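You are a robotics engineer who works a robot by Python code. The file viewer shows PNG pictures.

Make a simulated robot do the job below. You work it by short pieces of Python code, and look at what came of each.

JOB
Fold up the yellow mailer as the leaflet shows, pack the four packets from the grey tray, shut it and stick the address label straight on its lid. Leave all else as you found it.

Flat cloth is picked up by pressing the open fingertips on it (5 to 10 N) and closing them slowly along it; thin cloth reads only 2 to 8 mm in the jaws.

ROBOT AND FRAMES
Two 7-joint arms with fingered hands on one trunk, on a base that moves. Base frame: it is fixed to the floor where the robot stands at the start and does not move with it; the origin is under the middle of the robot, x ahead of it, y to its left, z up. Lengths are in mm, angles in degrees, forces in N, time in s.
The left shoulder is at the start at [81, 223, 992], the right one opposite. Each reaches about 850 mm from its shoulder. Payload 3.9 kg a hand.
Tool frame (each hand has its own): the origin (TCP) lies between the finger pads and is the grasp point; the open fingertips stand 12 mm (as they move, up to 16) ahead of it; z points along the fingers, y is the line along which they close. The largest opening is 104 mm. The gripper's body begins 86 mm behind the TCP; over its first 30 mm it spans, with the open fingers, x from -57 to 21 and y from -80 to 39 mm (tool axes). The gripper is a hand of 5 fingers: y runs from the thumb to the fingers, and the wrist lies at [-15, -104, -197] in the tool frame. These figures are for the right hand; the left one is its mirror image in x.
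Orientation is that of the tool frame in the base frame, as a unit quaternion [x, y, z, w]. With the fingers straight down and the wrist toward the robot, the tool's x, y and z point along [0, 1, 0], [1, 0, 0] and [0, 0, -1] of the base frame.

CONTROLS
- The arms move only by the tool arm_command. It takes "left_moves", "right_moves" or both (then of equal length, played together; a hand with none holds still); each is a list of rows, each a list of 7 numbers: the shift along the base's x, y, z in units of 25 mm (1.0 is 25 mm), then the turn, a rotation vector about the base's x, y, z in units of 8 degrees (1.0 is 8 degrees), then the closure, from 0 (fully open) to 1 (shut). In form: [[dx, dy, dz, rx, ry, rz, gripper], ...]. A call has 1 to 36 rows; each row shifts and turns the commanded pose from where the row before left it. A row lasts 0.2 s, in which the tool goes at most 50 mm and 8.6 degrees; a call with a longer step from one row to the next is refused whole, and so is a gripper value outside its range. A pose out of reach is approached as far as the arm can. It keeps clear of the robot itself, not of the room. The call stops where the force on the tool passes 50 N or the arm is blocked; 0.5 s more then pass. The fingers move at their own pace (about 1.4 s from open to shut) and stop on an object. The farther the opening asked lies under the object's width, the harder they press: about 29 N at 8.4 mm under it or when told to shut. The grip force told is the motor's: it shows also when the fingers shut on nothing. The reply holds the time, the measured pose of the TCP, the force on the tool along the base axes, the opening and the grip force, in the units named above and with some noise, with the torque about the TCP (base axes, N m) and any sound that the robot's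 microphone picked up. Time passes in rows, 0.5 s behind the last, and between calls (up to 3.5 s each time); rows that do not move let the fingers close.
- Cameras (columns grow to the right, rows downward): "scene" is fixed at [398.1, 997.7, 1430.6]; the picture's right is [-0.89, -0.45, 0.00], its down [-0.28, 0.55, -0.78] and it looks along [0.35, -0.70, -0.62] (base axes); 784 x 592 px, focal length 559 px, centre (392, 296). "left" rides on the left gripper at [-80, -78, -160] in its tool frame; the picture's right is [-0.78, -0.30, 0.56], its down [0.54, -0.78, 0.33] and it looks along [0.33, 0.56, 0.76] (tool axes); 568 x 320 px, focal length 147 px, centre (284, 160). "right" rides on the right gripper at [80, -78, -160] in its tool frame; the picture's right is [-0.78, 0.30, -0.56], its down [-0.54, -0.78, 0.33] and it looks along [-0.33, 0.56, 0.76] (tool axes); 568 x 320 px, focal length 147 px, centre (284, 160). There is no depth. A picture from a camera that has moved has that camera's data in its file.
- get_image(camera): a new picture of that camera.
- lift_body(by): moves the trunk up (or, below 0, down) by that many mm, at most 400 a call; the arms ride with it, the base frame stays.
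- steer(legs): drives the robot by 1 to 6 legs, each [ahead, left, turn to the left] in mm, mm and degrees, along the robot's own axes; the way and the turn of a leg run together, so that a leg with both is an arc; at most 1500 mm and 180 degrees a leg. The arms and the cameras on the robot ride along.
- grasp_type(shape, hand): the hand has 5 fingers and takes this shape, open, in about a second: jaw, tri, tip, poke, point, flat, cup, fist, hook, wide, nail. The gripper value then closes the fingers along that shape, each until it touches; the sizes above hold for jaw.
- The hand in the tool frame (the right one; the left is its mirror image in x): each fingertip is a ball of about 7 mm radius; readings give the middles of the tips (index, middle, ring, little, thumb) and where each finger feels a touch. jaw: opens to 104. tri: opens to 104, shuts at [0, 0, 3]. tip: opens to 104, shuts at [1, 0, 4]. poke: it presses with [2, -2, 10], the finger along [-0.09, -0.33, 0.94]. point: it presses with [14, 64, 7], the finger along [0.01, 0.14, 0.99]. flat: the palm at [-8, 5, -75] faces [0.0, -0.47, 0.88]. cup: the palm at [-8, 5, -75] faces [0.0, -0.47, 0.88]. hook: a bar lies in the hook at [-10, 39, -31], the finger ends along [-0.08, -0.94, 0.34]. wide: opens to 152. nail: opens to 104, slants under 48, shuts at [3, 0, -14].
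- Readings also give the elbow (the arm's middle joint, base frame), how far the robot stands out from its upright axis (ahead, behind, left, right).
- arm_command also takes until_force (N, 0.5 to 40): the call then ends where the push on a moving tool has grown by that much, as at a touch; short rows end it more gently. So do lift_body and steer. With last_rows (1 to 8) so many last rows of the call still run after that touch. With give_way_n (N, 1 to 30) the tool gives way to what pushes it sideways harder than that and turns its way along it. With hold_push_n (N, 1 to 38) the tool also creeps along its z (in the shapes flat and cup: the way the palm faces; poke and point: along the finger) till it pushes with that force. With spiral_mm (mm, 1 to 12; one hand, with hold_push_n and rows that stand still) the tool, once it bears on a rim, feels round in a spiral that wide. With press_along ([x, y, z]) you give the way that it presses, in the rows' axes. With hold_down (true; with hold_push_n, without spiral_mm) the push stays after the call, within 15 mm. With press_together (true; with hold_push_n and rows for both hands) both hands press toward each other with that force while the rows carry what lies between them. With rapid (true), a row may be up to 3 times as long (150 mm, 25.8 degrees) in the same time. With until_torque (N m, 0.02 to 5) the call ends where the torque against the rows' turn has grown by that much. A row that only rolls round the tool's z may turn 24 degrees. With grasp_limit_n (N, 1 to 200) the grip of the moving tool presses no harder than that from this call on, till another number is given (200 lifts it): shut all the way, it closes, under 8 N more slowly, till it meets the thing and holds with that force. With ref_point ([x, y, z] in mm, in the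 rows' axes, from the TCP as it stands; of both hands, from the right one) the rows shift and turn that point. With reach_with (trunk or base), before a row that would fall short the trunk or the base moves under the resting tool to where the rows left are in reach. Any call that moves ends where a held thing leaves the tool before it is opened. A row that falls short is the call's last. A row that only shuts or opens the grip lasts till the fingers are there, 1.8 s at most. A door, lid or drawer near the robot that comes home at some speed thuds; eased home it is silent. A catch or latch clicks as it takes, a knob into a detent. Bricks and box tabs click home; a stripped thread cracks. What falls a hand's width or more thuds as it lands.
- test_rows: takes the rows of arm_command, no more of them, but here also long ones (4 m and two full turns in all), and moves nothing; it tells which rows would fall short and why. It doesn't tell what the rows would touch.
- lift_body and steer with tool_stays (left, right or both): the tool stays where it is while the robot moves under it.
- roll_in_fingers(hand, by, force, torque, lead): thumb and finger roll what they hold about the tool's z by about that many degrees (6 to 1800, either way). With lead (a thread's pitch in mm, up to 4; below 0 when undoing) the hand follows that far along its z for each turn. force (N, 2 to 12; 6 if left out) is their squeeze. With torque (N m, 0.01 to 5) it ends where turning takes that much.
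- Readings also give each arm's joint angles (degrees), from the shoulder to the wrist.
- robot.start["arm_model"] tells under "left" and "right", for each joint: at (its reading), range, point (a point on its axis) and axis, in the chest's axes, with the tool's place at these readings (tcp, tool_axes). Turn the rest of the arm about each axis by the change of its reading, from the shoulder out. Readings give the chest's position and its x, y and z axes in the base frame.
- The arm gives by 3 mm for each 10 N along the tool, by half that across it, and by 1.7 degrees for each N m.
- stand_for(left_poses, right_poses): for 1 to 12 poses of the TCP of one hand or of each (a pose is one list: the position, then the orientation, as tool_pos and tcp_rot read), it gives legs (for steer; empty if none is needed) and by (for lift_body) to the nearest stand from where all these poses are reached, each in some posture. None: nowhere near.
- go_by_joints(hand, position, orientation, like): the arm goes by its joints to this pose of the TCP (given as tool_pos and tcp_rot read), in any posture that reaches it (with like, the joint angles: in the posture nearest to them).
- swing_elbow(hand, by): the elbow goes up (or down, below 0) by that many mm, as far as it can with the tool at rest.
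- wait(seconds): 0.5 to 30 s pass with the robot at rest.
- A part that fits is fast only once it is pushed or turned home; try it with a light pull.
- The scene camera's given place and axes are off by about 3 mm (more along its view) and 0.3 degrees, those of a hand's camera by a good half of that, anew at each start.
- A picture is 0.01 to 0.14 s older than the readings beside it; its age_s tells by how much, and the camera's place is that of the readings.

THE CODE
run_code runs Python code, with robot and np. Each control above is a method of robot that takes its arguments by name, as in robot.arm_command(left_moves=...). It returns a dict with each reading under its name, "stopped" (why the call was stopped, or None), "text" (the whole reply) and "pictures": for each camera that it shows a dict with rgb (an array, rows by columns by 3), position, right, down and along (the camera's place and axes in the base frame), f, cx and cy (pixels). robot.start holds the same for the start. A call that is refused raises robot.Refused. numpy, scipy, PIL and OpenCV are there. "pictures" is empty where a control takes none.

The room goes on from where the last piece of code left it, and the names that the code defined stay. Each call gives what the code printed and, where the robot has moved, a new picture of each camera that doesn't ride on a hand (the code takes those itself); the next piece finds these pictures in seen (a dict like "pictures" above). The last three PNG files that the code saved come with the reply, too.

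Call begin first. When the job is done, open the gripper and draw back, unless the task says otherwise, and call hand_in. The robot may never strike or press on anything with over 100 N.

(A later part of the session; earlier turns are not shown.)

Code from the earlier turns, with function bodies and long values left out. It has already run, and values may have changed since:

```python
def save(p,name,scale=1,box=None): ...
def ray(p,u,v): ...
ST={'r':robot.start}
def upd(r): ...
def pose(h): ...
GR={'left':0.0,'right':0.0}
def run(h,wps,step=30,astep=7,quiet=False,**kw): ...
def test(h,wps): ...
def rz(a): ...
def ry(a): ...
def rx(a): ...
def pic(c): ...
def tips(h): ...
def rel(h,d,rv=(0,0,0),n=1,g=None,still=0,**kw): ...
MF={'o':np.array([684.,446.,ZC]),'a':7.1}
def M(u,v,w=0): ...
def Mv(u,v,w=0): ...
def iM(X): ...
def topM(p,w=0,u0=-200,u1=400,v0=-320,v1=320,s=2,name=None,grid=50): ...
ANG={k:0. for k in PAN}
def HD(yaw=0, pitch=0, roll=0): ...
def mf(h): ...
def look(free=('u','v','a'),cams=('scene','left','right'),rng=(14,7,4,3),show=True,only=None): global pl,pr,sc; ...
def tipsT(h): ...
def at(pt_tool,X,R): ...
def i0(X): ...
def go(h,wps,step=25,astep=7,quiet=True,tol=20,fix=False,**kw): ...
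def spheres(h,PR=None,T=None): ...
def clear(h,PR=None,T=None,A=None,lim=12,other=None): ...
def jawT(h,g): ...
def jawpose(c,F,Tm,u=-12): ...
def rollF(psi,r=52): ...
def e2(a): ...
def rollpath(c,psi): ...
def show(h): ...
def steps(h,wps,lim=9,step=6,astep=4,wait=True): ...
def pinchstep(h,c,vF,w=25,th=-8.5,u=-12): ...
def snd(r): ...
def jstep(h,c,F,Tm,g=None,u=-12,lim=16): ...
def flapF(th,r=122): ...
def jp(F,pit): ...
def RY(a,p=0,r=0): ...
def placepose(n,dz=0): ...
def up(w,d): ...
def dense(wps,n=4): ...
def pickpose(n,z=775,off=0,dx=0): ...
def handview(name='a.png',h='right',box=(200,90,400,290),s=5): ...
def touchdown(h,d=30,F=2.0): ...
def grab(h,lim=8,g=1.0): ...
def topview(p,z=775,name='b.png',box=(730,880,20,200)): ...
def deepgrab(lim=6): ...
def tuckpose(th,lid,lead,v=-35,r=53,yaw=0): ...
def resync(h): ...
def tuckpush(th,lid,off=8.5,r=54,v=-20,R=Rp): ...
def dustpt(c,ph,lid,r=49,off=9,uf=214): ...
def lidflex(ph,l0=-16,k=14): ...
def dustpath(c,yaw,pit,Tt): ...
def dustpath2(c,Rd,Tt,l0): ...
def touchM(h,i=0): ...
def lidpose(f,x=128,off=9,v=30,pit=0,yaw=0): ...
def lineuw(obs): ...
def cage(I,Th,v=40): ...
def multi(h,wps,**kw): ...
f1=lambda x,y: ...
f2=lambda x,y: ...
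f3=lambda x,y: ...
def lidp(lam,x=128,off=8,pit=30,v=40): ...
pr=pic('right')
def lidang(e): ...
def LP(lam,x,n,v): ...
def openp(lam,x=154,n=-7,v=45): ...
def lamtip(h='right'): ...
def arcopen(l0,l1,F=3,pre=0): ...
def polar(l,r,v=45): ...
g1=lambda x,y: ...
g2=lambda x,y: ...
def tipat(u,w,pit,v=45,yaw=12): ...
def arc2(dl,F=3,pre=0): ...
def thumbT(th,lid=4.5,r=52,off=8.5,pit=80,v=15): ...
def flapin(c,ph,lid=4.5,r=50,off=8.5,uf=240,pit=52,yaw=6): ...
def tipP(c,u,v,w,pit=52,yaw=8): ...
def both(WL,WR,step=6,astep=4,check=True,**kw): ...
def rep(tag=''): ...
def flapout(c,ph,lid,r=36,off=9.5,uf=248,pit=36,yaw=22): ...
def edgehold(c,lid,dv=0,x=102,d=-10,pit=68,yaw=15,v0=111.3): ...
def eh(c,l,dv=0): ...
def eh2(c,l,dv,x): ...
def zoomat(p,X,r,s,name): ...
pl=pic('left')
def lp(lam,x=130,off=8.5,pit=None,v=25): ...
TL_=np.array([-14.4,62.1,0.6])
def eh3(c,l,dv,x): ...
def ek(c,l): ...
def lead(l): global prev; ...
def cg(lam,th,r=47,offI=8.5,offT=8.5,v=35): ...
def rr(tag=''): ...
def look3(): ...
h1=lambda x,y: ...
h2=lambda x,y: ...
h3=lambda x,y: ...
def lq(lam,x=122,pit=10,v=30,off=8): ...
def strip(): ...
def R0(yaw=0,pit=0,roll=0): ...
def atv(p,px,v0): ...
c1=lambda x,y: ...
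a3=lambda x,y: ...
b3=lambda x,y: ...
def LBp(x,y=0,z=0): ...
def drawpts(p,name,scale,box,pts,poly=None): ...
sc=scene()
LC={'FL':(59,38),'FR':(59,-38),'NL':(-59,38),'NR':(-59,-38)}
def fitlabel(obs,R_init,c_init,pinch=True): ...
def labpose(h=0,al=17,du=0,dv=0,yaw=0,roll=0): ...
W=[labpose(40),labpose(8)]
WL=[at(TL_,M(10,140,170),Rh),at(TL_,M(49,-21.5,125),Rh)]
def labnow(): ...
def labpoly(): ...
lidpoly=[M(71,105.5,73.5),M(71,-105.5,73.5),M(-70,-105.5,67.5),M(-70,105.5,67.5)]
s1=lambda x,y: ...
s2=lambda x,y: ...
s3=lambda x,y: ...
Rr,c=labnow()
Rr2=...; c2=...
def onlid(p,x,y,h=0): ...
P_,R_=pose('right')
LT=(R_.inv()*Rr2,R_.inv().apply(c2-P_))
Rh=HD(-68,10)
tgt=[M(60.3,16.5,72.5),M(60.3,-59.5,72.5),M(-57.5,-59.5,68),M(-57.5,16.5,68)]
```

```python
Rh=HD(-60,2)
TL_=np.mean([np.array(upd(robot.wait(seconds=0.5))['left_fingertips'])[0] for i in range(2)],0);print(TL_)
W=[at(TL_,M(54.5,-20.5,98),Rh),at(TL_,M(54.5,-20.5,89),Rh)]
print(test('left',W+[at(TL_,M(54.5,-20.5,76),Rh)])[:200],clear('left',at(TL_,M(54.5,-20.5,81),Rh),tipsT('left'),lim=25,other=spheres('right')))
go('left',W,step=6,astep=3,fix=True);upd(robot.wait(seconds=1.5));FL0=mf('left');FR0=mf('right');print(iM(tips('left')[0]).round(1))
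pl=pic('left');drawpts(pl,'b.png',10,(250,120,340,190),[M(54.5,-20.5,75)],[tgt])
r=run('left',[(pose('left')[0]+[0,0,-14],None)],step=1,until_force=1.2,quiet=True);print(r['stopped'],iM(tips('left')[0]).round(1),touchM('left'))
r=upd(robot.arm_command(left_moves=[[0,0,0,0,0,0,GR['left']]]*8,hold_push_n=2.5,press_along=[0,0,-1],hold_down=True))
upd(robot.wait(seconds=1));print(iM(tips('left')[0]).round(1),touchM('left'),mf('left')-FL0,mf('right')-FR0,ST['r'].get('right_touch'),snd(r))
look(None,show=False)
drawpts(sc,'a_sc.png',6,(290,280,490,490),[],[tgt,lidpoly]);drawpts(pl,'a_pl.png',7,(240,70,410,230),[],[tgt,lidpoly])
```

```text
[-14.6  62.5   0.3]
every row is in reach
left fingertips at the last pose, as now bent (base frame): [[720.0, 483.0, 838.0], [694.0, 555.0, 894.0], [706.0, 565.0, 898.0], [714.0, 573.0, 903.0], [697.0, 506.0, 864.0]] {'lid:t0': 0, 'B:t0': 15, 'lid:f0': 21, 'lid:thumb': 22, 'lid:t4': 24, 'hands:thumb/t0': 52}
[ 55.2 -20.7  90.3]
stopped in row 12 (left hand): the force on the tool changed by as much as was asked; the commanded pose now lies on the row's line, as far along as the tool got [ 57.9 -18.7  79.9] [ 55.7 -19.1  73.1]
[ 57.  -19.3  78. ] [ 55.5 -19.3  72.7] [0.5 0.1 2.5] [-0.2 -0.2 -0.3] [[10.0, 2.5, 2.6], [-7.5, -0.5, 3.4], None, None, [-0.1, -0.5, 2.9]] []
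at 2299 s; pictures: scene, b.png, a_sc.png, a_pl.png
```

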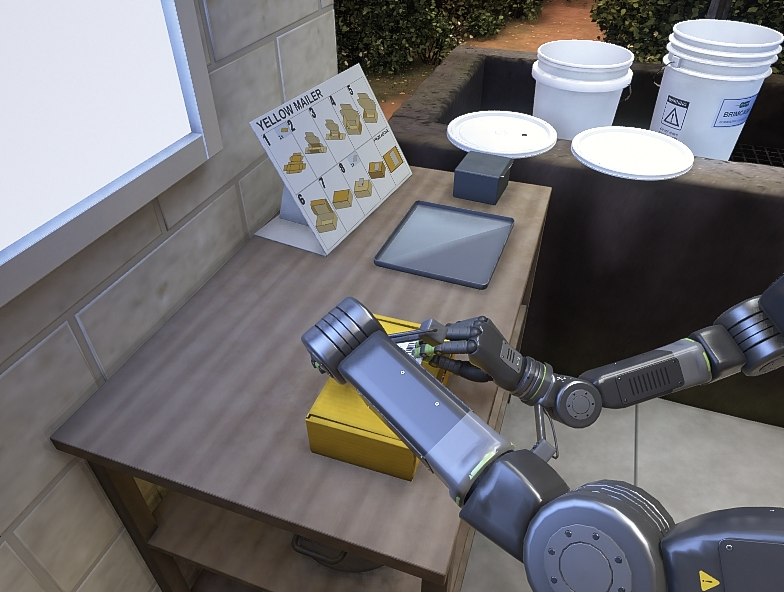

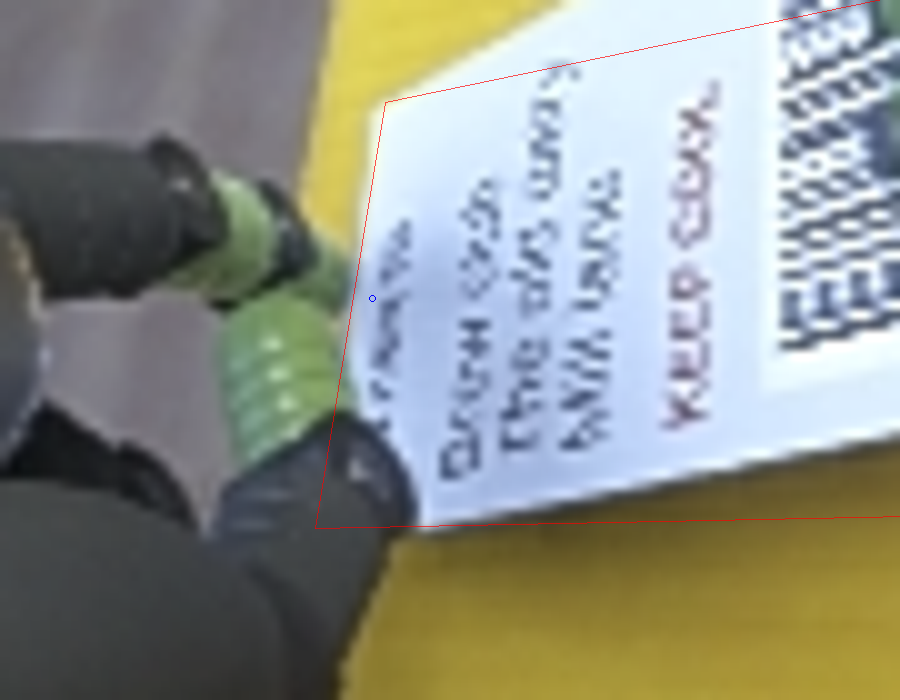

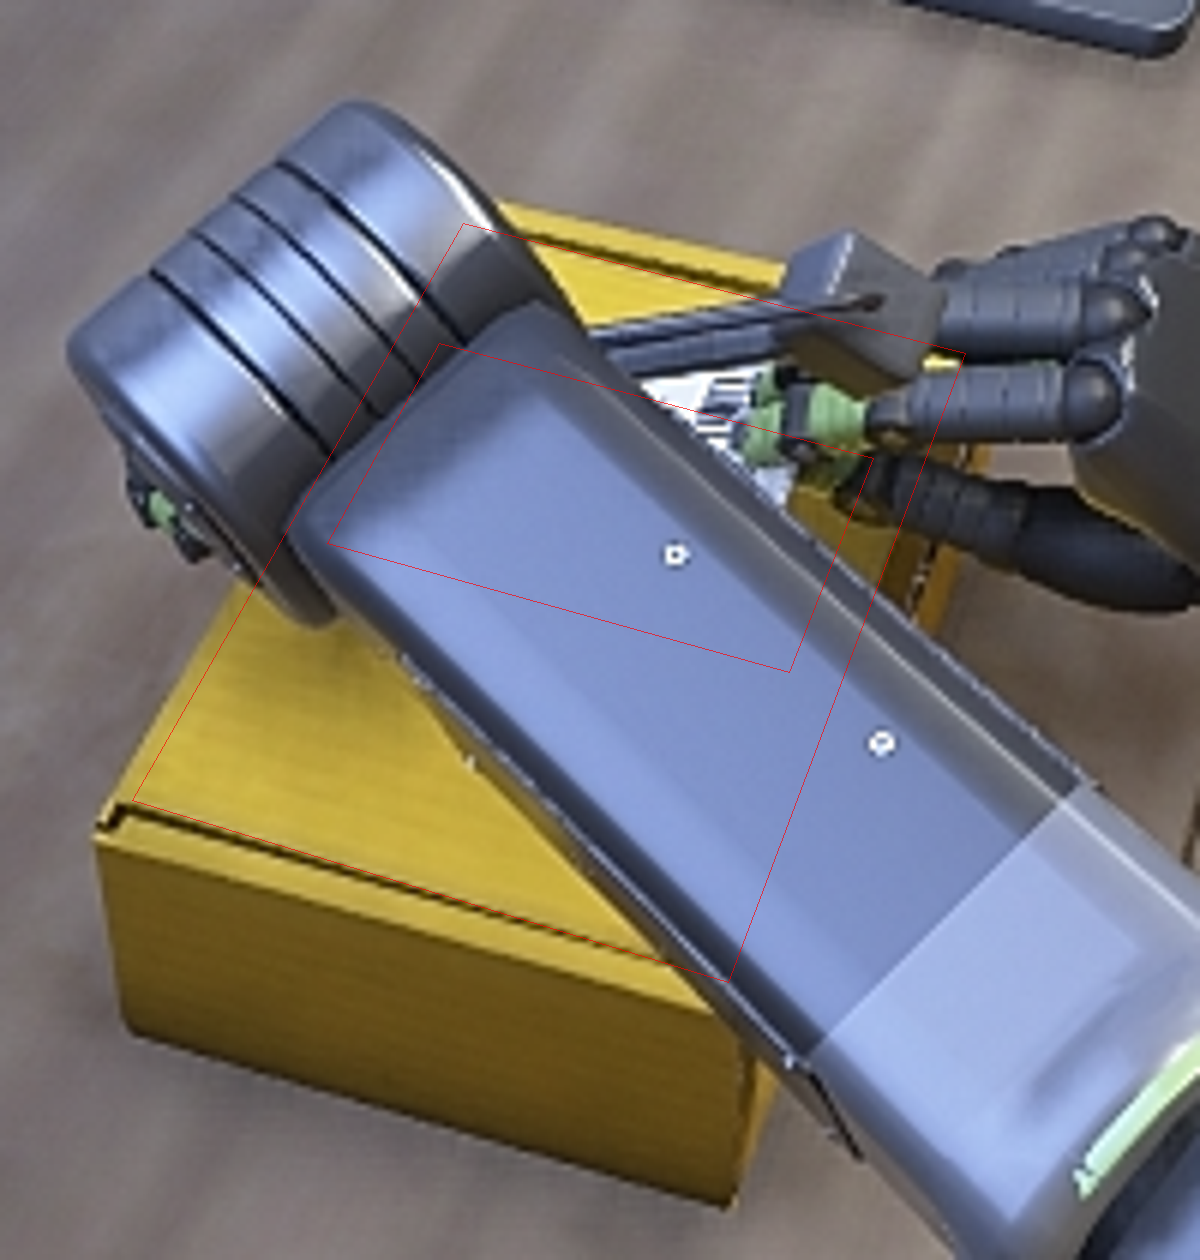

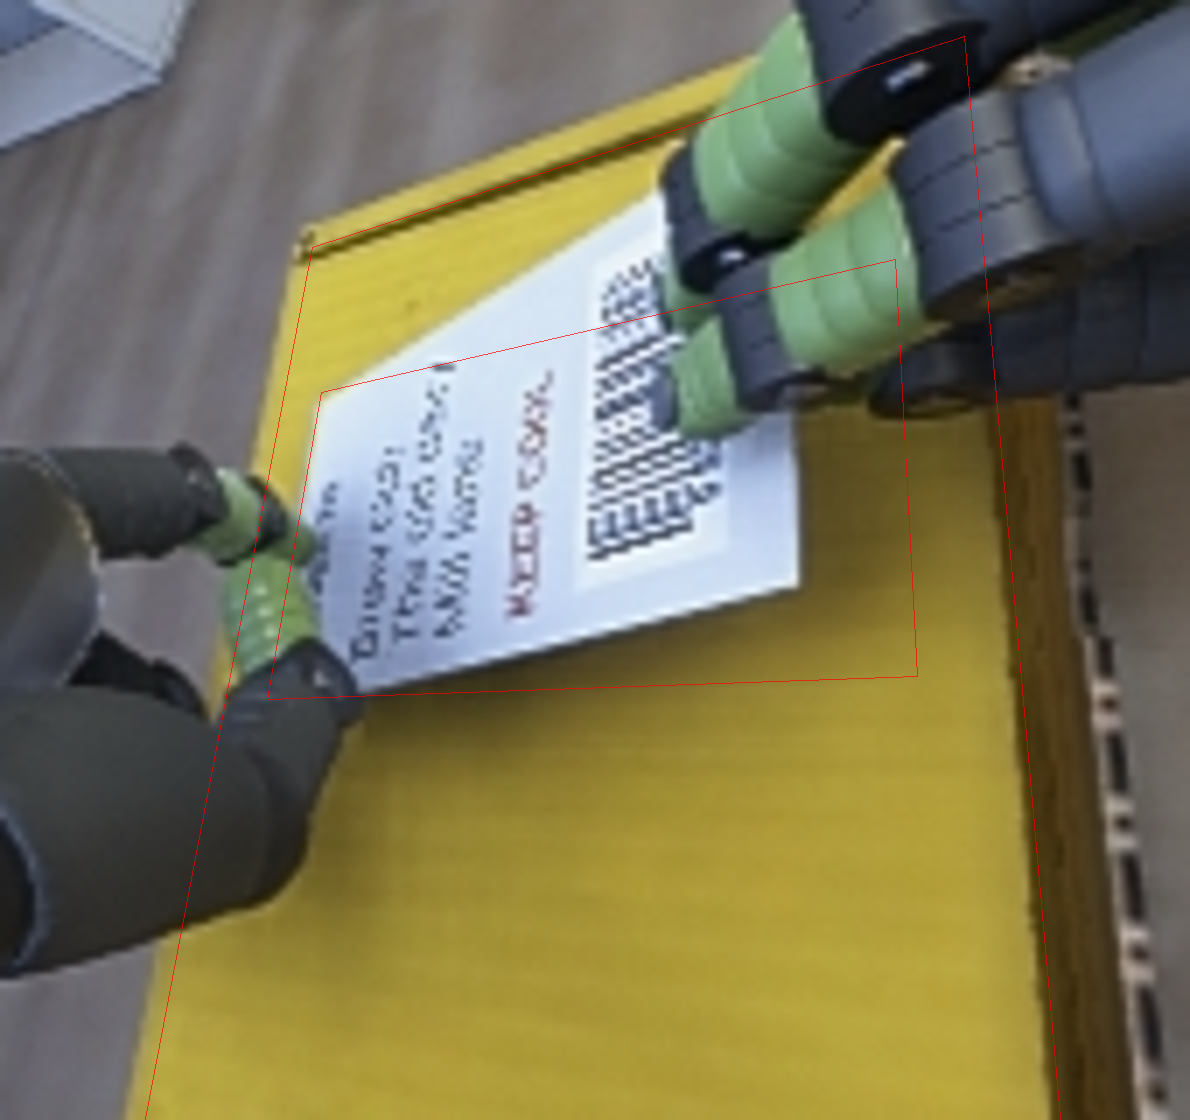

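```python
show('left'); show('right'); mf('left'); mf('right')
look(None,show=False)
save(pl,'l.png',2); save(pr,'r.png',2); save(sc,'s.png',1.5)
```

```text
idx [ 57. -19.  78.] ring [ 52.  64. 136.] th [ 36.   7. 103.] F [0.5 0.2 2.8] touch [0] [] 
idx [-39. -14. 110.] ring [-109.  -49.  118.] th [-43. -24. 100.] F [-0.3 -0.1 -0.2] touch [0, 1, 4] []
at 2299 s; pictures: l.png, r.png, s.png
```

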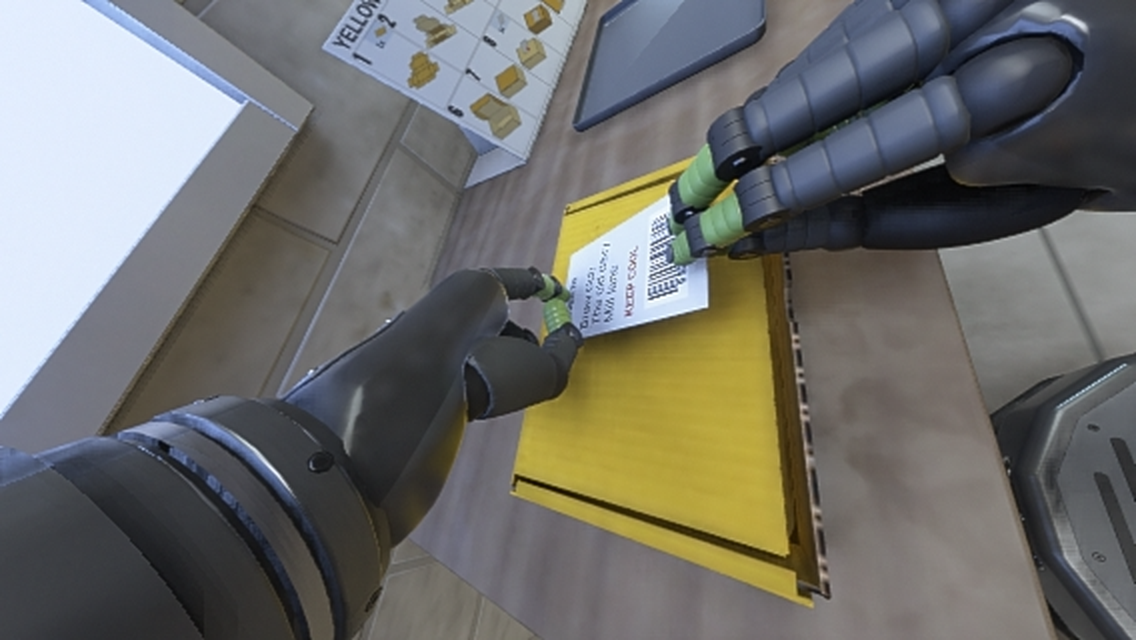

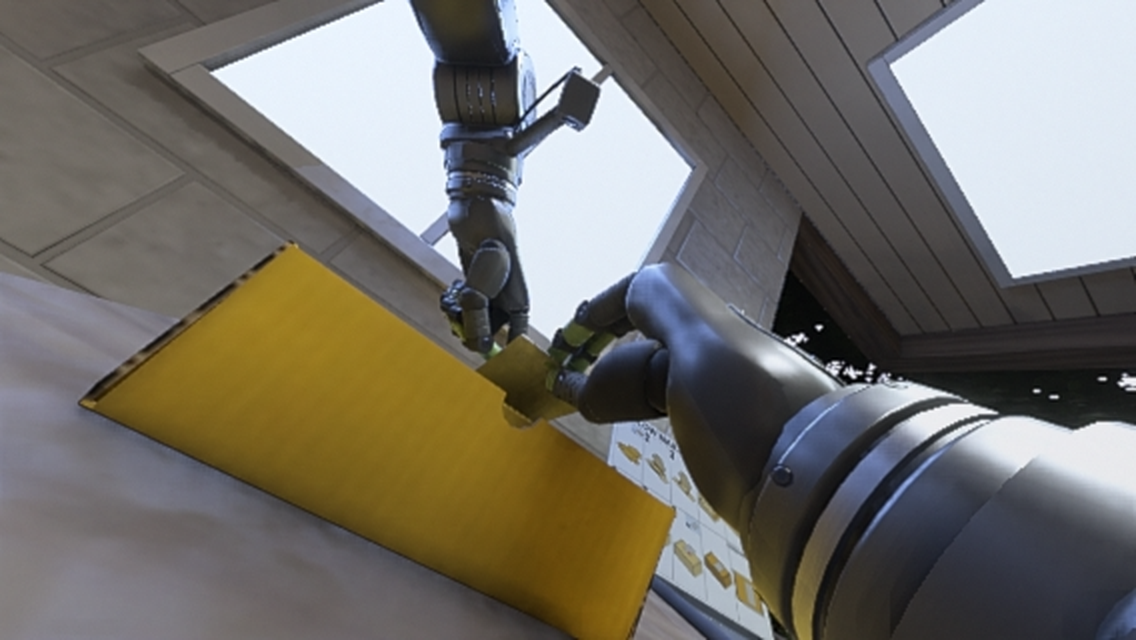

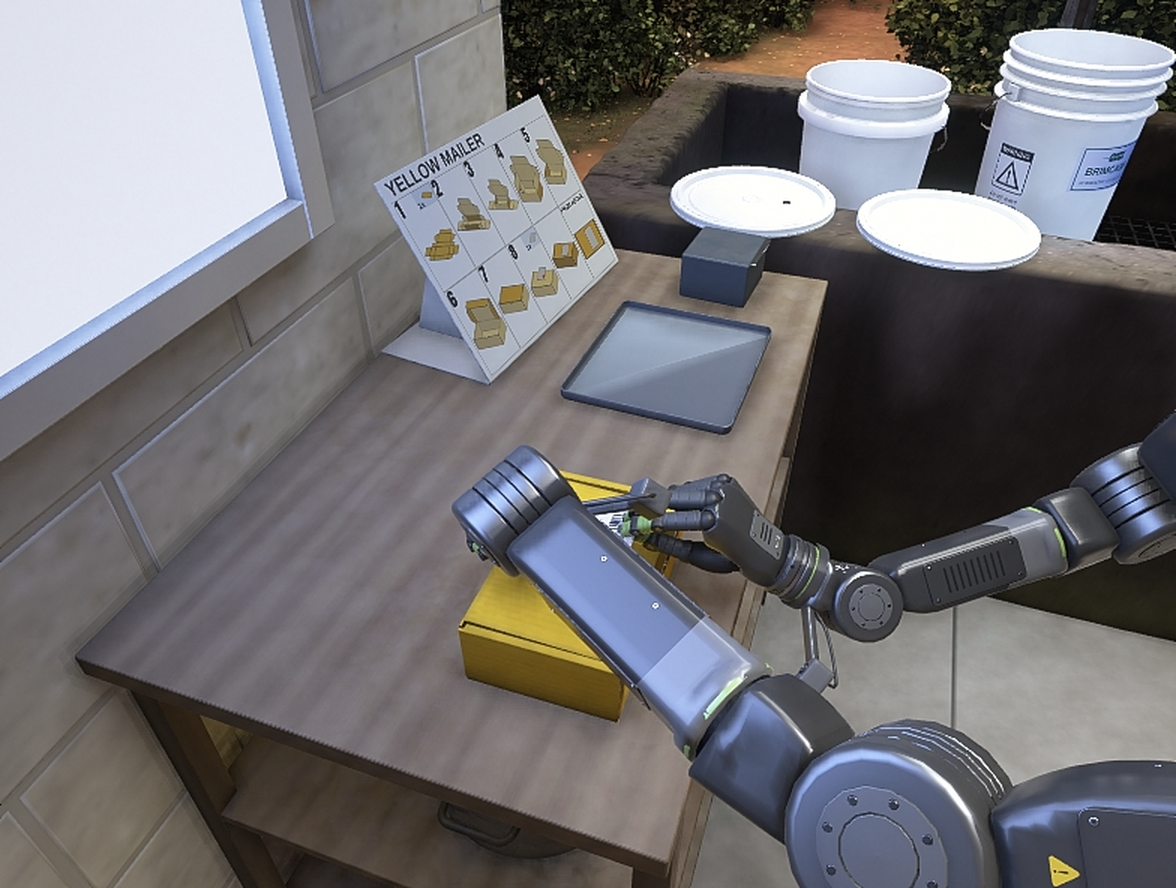

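```python
r=rel('right',[0,0,0],n=3,g=0.88)
print(r['stopped'],r['right_gripper_width'])
show('left'); show('right')
print(iM(tips('right')).round(1))
pl=pic('left');pr=pic('right')
drawpts(pl,'l.png',5,(240,60,420,220),[],[tgt,lidpoly]); save(pr,'r.png',4,(200,130,360,240))
```

```text
None 12.3
idx [ 55. -19.  78.] ring [ 53.  64. 136.] th [ 36.   7. 103.] F [ 0.8 -0.3  2.8] touch [0] [] 
idx [-38. -13. 117.] ring [-100.  -49.  112.] th [-44. -25.  91.] F [ 0.   0.1 -0.1] touch [] [] 
[[ -38.1  -13.   117. ]
 [ -37.3  -29.3  119. ]
 [ -99.6  -49.5  111.7]
 [-104.8  -61.4  114.8]
 [ -43.9  -25.3   91.5]]
at 2301 s; pictures: scene, l.png, r.png
```

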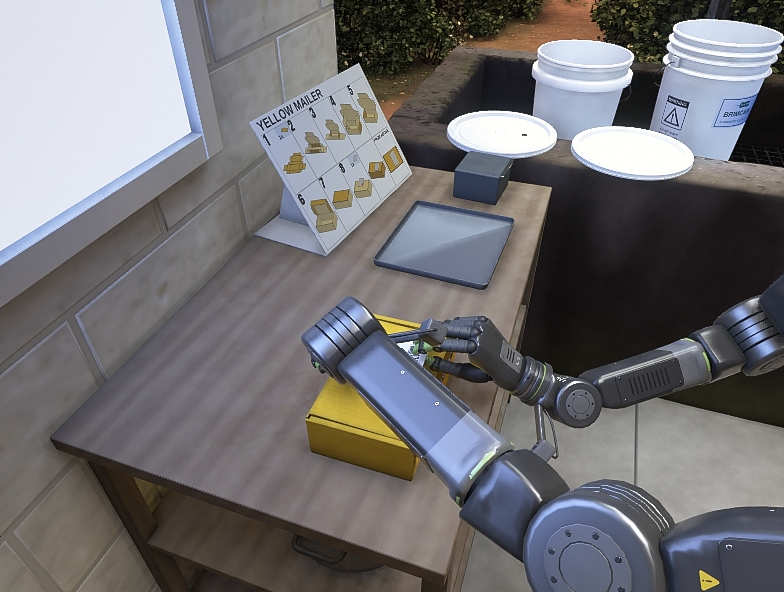

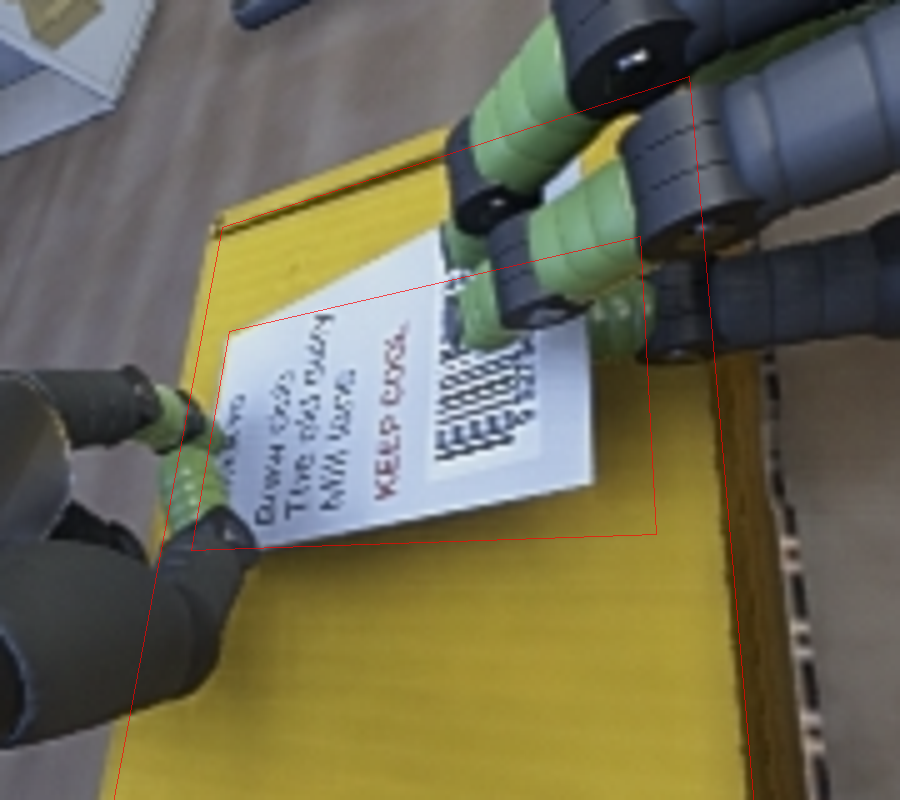

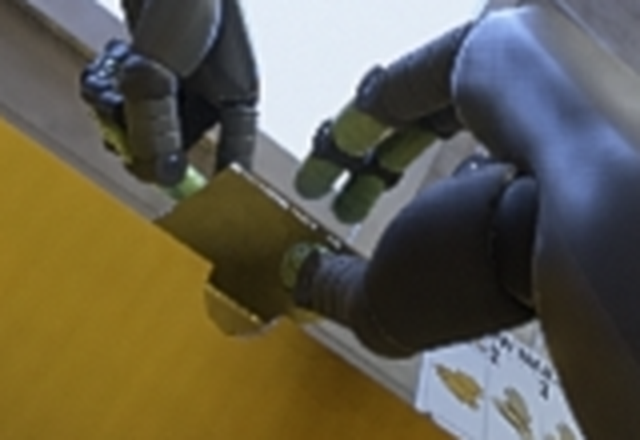

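```python
r=rel('right',Mv(-24,0),n=12,until_force=3)
print(r['stopped'])
show('left'); show('right')
pl=pic('left');pr=pic('right')
drawpts(pl,'l.png',5,(240,60,420,220),[],[tgt,lidpoly]); save(pr,'r.png',4,(200,130,360,240))
```

```text
None
idx [ 55. -18.  78.] ring [ 52.  64. 136.] th [ 35.   7. 103.] F [0.1 0.3 2.7] touch [0] [] 
idx [-63. -13. 118.] ring [-125.  -50.  114.] th [-69. -26.  92.] F [-0.3  0.1  0.7] touch [] []
at 2304 s; pictures: scene, l.png, r.png
```

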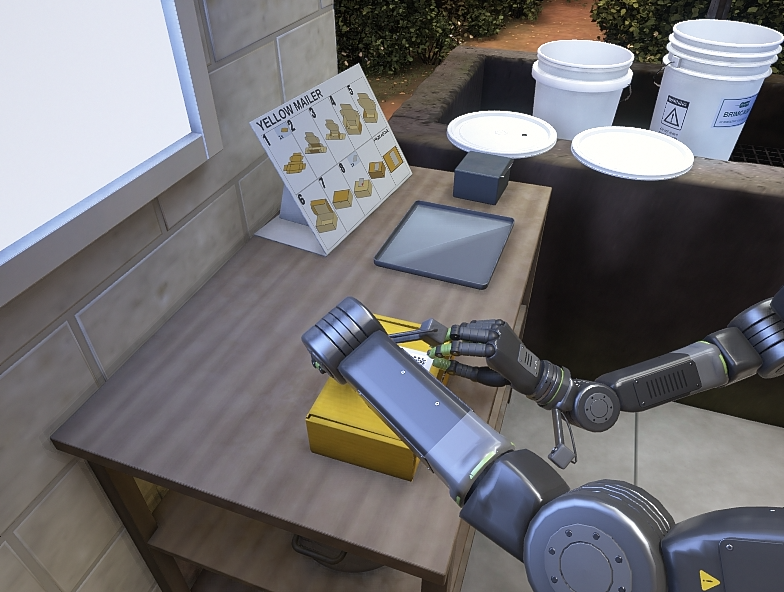

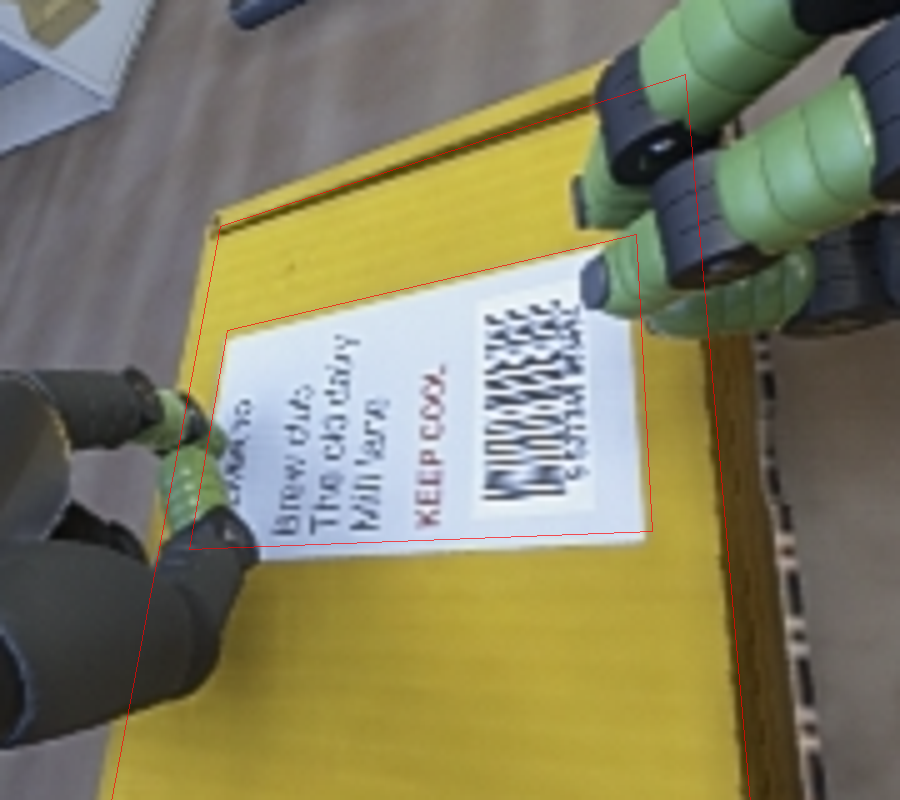

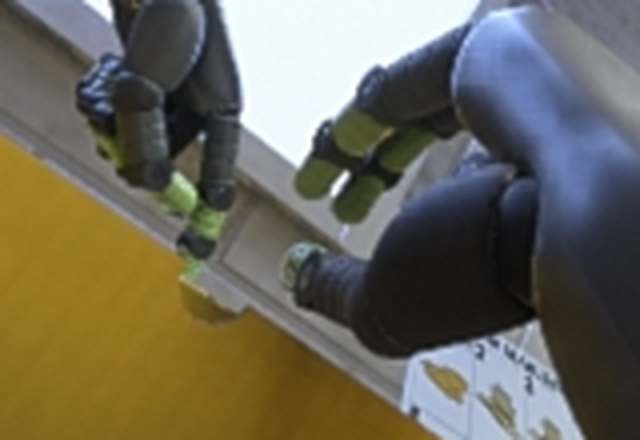

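```python
r=rel('right',Mv(-50,0)+np.array([0,0,50]),n=6,until_force=5)
print(r['stopped'])
show('left'); show('right')
pl=pic('left');pr=pic('right')
drawpts(pl,'l.png',6,(240,60,420,220),[],[]); topM(pl,70.4,-110,110,-140,140,4,'t.png'); save(pr,'r.png',2)
print(pose('right')[0], ST['r']['right_elbow'] if 'right_elbow' in ST['r'] else [k for k in ST['r']])
```

```text
None
idx [ 54. -20.  79.] ring [ 51.  64. 137.] th [ 35.   7. 104.] F [-1.2  0.2  2. ] touch [0] [] 
idx [-111.  -13.  166.] ring [-172.  -49.  162.] th [-117.  -25.  140.] F [-0.2  0.5 -0.1] touch [] [] 
[549.  455.3 915.8] [120.4, 184.4, 863.7]
at 2308 s; pictures: scene, l.png, t.png, r.png
```

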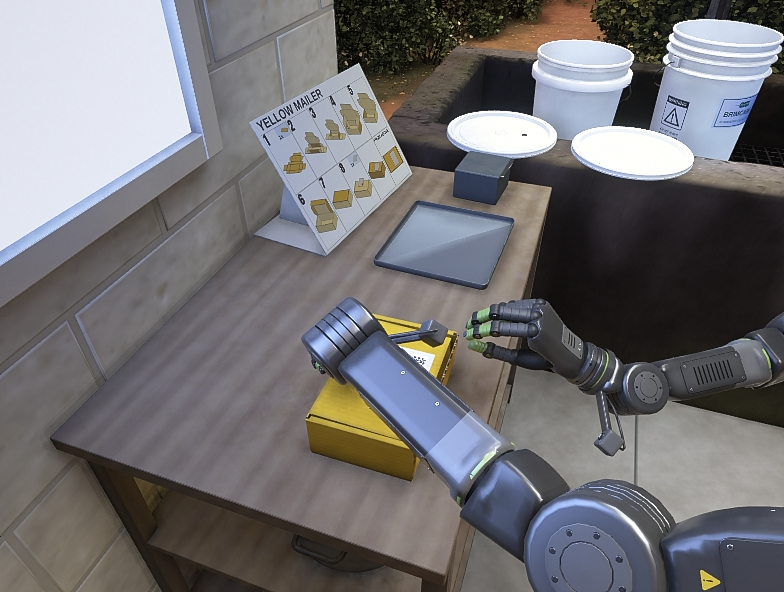

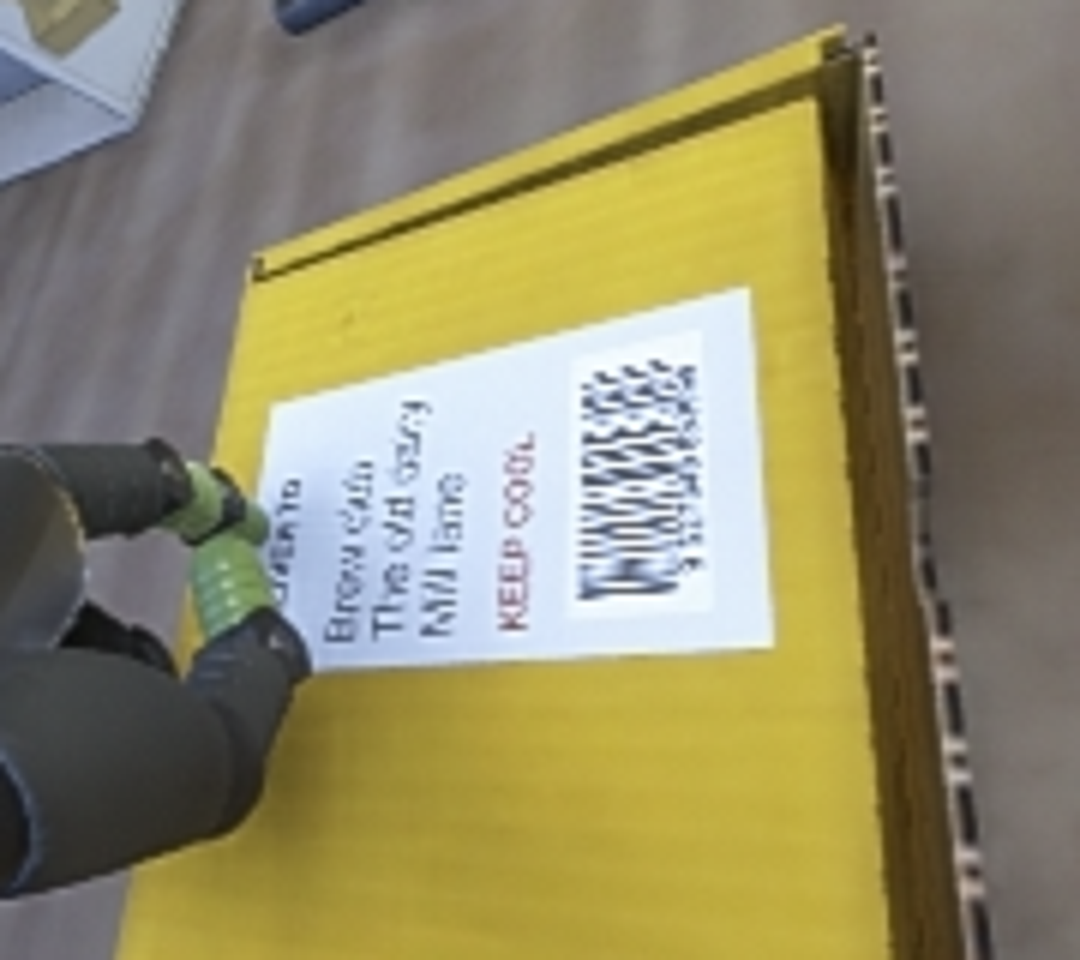

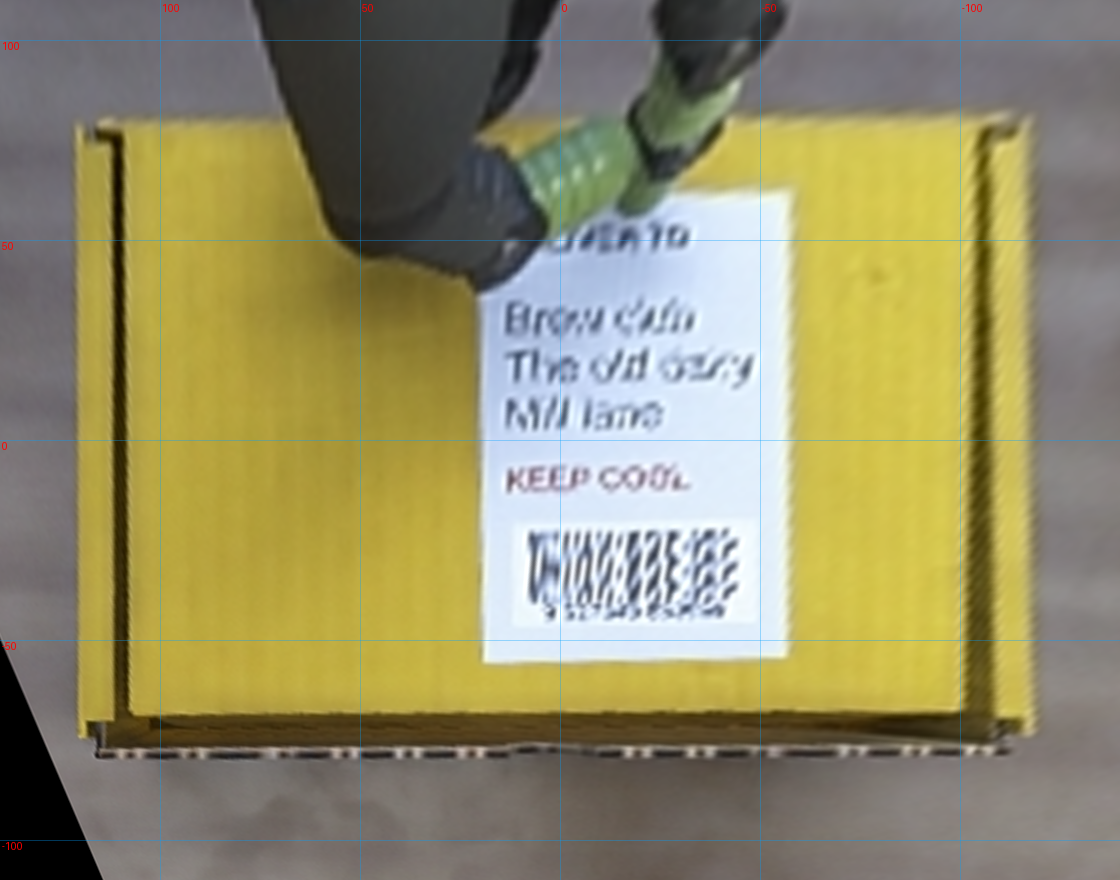

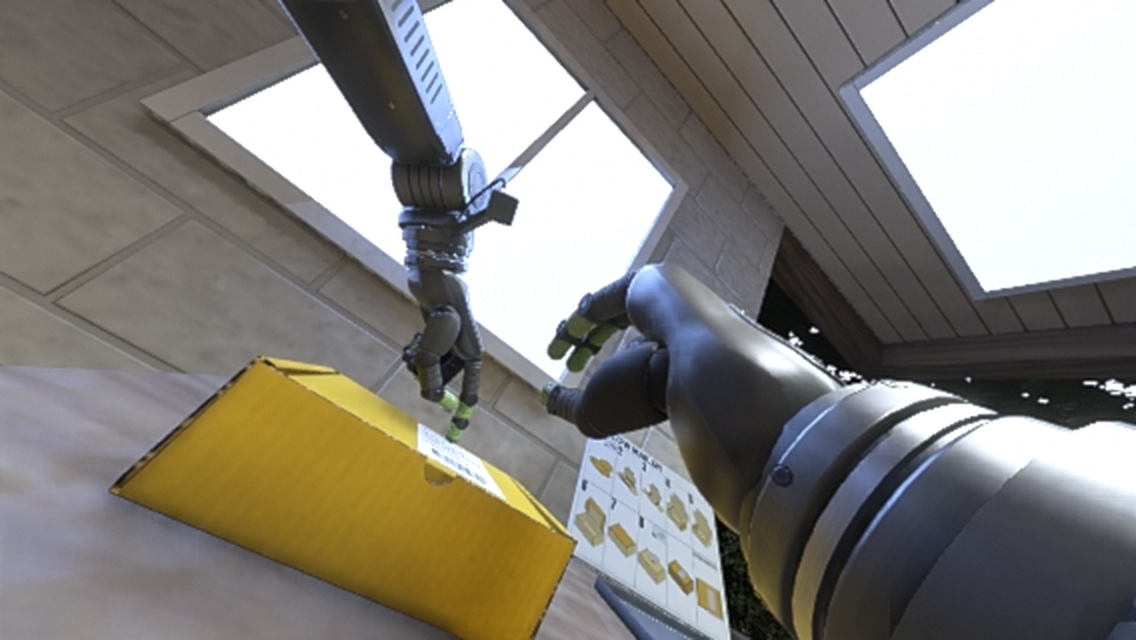

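```python
def hp(h,F,n=8):
    r=upd(robot.arm_command(**{h+'_moves':[[0,0,0,0,0,0,GR[h]]]*n},hold_push_n=F,press_along=[0,0,-1]))
    print('  press',F,'tip',iM(tips(h))[0].round(1),'F',mf(h).round(1),r['stopped'],[ (k,v) for k,v in r.items() if 'sound' in k or 'hear' in k]);return r
r=hp('left',8,10)
print(r['text'])
rel('left',[0,0,8],n=4); rel('left',[0,0,17],n=3)
show('left')
pl=pic('left'); topM(pl,70.4,-110,110,-140,140,3,'t.png')
print(TL_, GR)
```

```text
press 8 tip [ 55.9 -20.5  77.9] F [-1.1  1.8  6.3] None []
time: 2310.4
left_tool_pos: [692.8, 540.6, 835.6]
left_tcp_rot: [0.945, 0.326, 0.009, 0.028]
left_contact_force: [-0.3, 2.4, 8.2]
left_mean force: [-1.33, 1.65, 6.33]
left_torque: [-0.5, -0.25, 0.0]
left_gripper_width: 0.2
left_gripper_force: 0.0
left_shape: point
left_fingertips: [[-14.6, 63.0, -0.6], [9.6, -8.4, -57.7], [24.7, -8.7, -61.7], [37.2, -10.2, -67.0], [-18.3, 30.8, -27.1]]
left_touch: [[-15.2, 63.9, 4.7], -, -, -, -]
left_joint angles: [60.6, 0.6, -43.7, 45.2, 58.5, -59.4, -35.0]
left_elbow: [348.6, 744.3, 1022.0]
right_tool_pos: [547.3, 454.8, 916.4]
right_tcp_rot: [0.471, 0.618, 0.454, 0.436]
right_contact_force: [-0.2, 0.2, -0.7]
right_mean force: [-0.08, -0.04, -0.06]
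right_torque: [-0.03, 0.02, -0.02]
right_gripper_width: 12.3
right_gripper_force: 0.1
right_shape: tri
right_fingertips: [[8.9, 14.1, 3.8], [-7.5, 14.3, 3.9], [-24.5, -6.7, -55.7], [-36.5, -7.7, -61.5], [-0.2, -13.3, 3.4]]
right_joint angles: [-1.8, 18.1, -34.7, 106.2, 63.1, 37.1, -65.2]
right_elbow: [120.4, 184.4, 863.7]
left joints allow a turn about the tool's z of: [20.0, -100.0]
trunk travel left (down, up): [-296.0, 96.0]
robot x, y, heading: [69.0, 496.5, 6.4]
stands out: [688.0, 371.0, 292.0, 386.0]
chest position: [48.0, 495.6, 1181.8]
chest axes: [[0.9928, 0.1148, -0.0343], [-0.1149, 0.9934, 0.0], [0.0341, 0.0039, 0.9994]]
idx [ 57. -20.  96.] ring [ 53.  63. 155.] th [ 36.   6. 122.] F [-0.2  0.4 -0.3] touch [] [] 
[-14.6  62.5   0.3] {'left': 0, 'right': 0.88}
at 2312 s; pictures: scene, t.png
```

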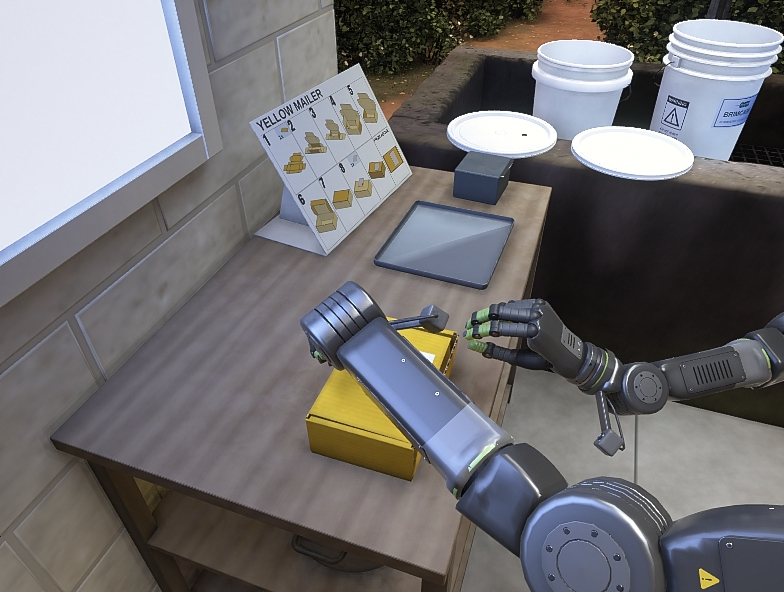

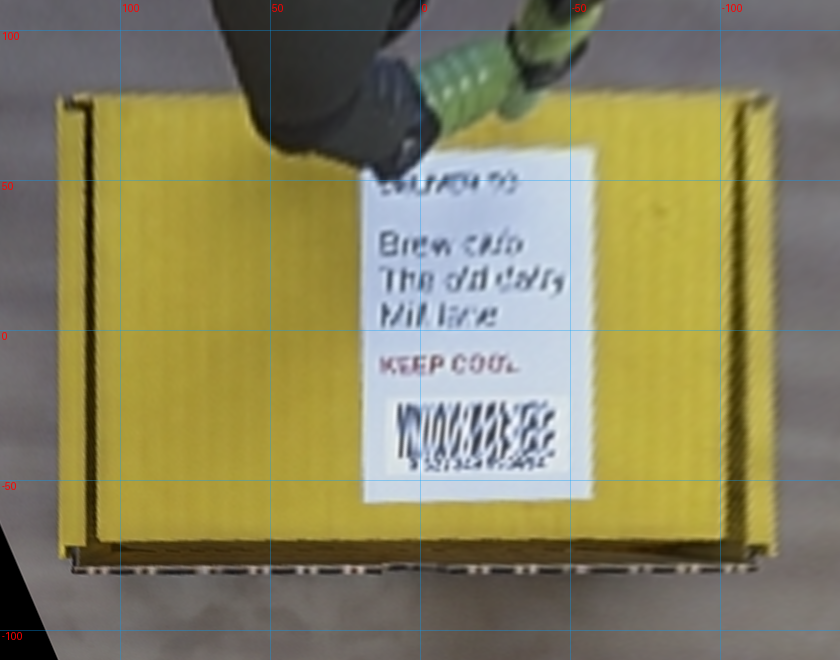

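```python
p,R=pose('right')
go('right',[(p+Mv(-20,-200)+np.array([0,0,30]),R)],step=25)
RL=pose('left')[1]
def dab(u,v,F=8,n=12):
    w=70.4+0.04*u+7
    go('left',[at(TL_,M(u,v,w+14),RL)],step=15,fix=True)
    r=run('left',[(pose('left')[0]+[0,0,-22],None)],step=2.5,until_force=1.5,quiet=True)
    print((u,v),'touch at',iM(tips('left'))[0].round(1),(r['stopped'] or '')[:25])
    hp('left',F,n)
    rel('left',[0,0,8],n=4); rel('left',[0,0,14],n=2)
dab(3,-19.5)
pl=pic('left'); topM(pl,70.4,-110,110,-140,140,3,'t.png')
```

```text
(3, -19.5) touch at [  6.  -18.5  75.8] stopped in row 9 (left ha
  press 8 tip [  4.8 -19.8  75.6] F [-1.1  1.5  6.6] None []
at 2324 s; pictures: scene, t.png
```

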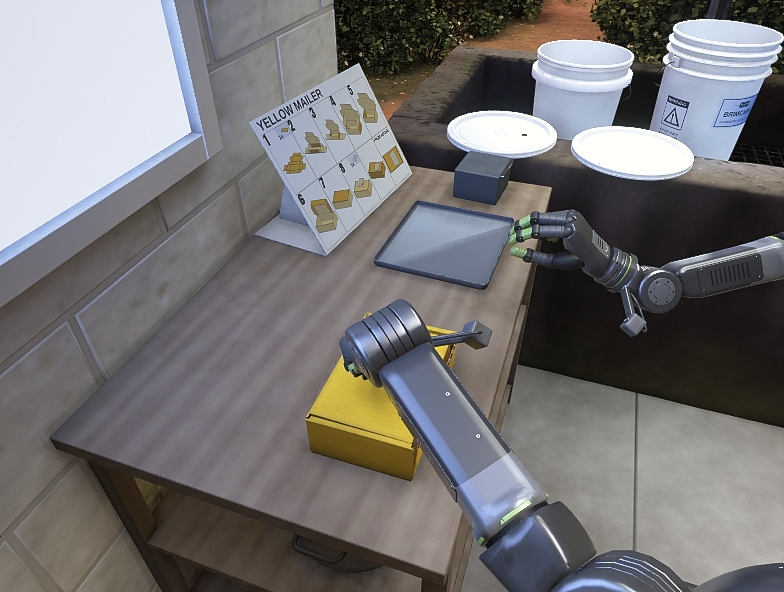

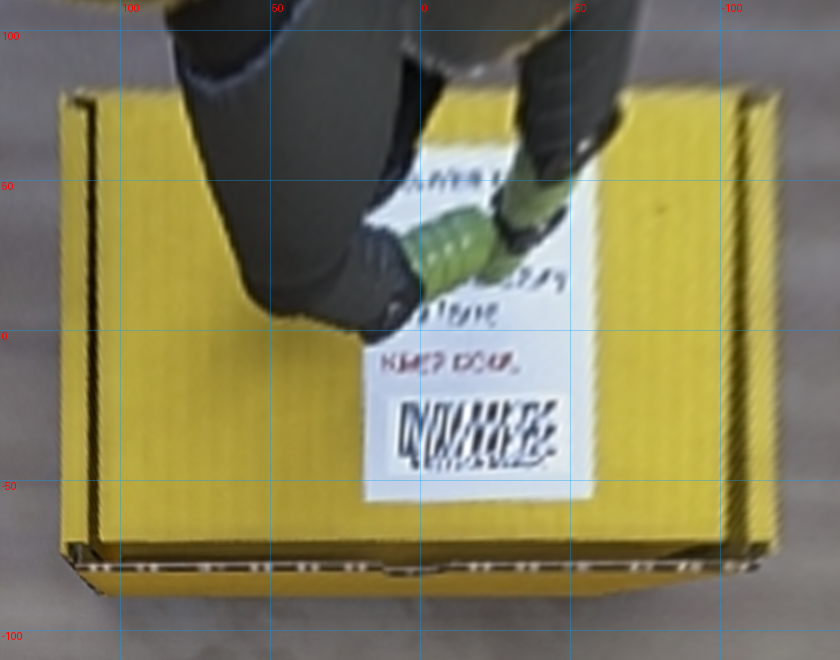

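```python
for (u,v) in [(50,6),(50,-45),(-43,-45),(-43,6)]:
    dab(u,v,8,12)
pl=pic('left'); topM(pl,70.4,-110,110,-140,140,3,'t.png')
```

```text
(50, 6) touch at [51.4  5.1 77.1] stopped in row 9 (left ha
  press 8 tip [50.5  4.4 76.4] F [-0.8  2.4  6.7] None []
(50, -45) touch at [ 52.8 -46.2  76.8] stopped in row 9 (left ha
  press 8 tip [ 53.3 -46.5  76.4] F [-1.1  1.5  6.3] None []
(-43, -45) touch at [-41.3 -45.8  75.9] stopped in row 9 (left ha
  press 8 tip [-41.1 -46.1  74.7] F [-0.7  2.   7. ] None []
(-43, 6) touch at [-41.2   2.9  73.3] stopped in row 9 (left ha
  press 8 tip [-42.2   4.   72.8] F [-0.8  1.6  6.4] None []
at 2359 s; pictures: scene, t.png
```

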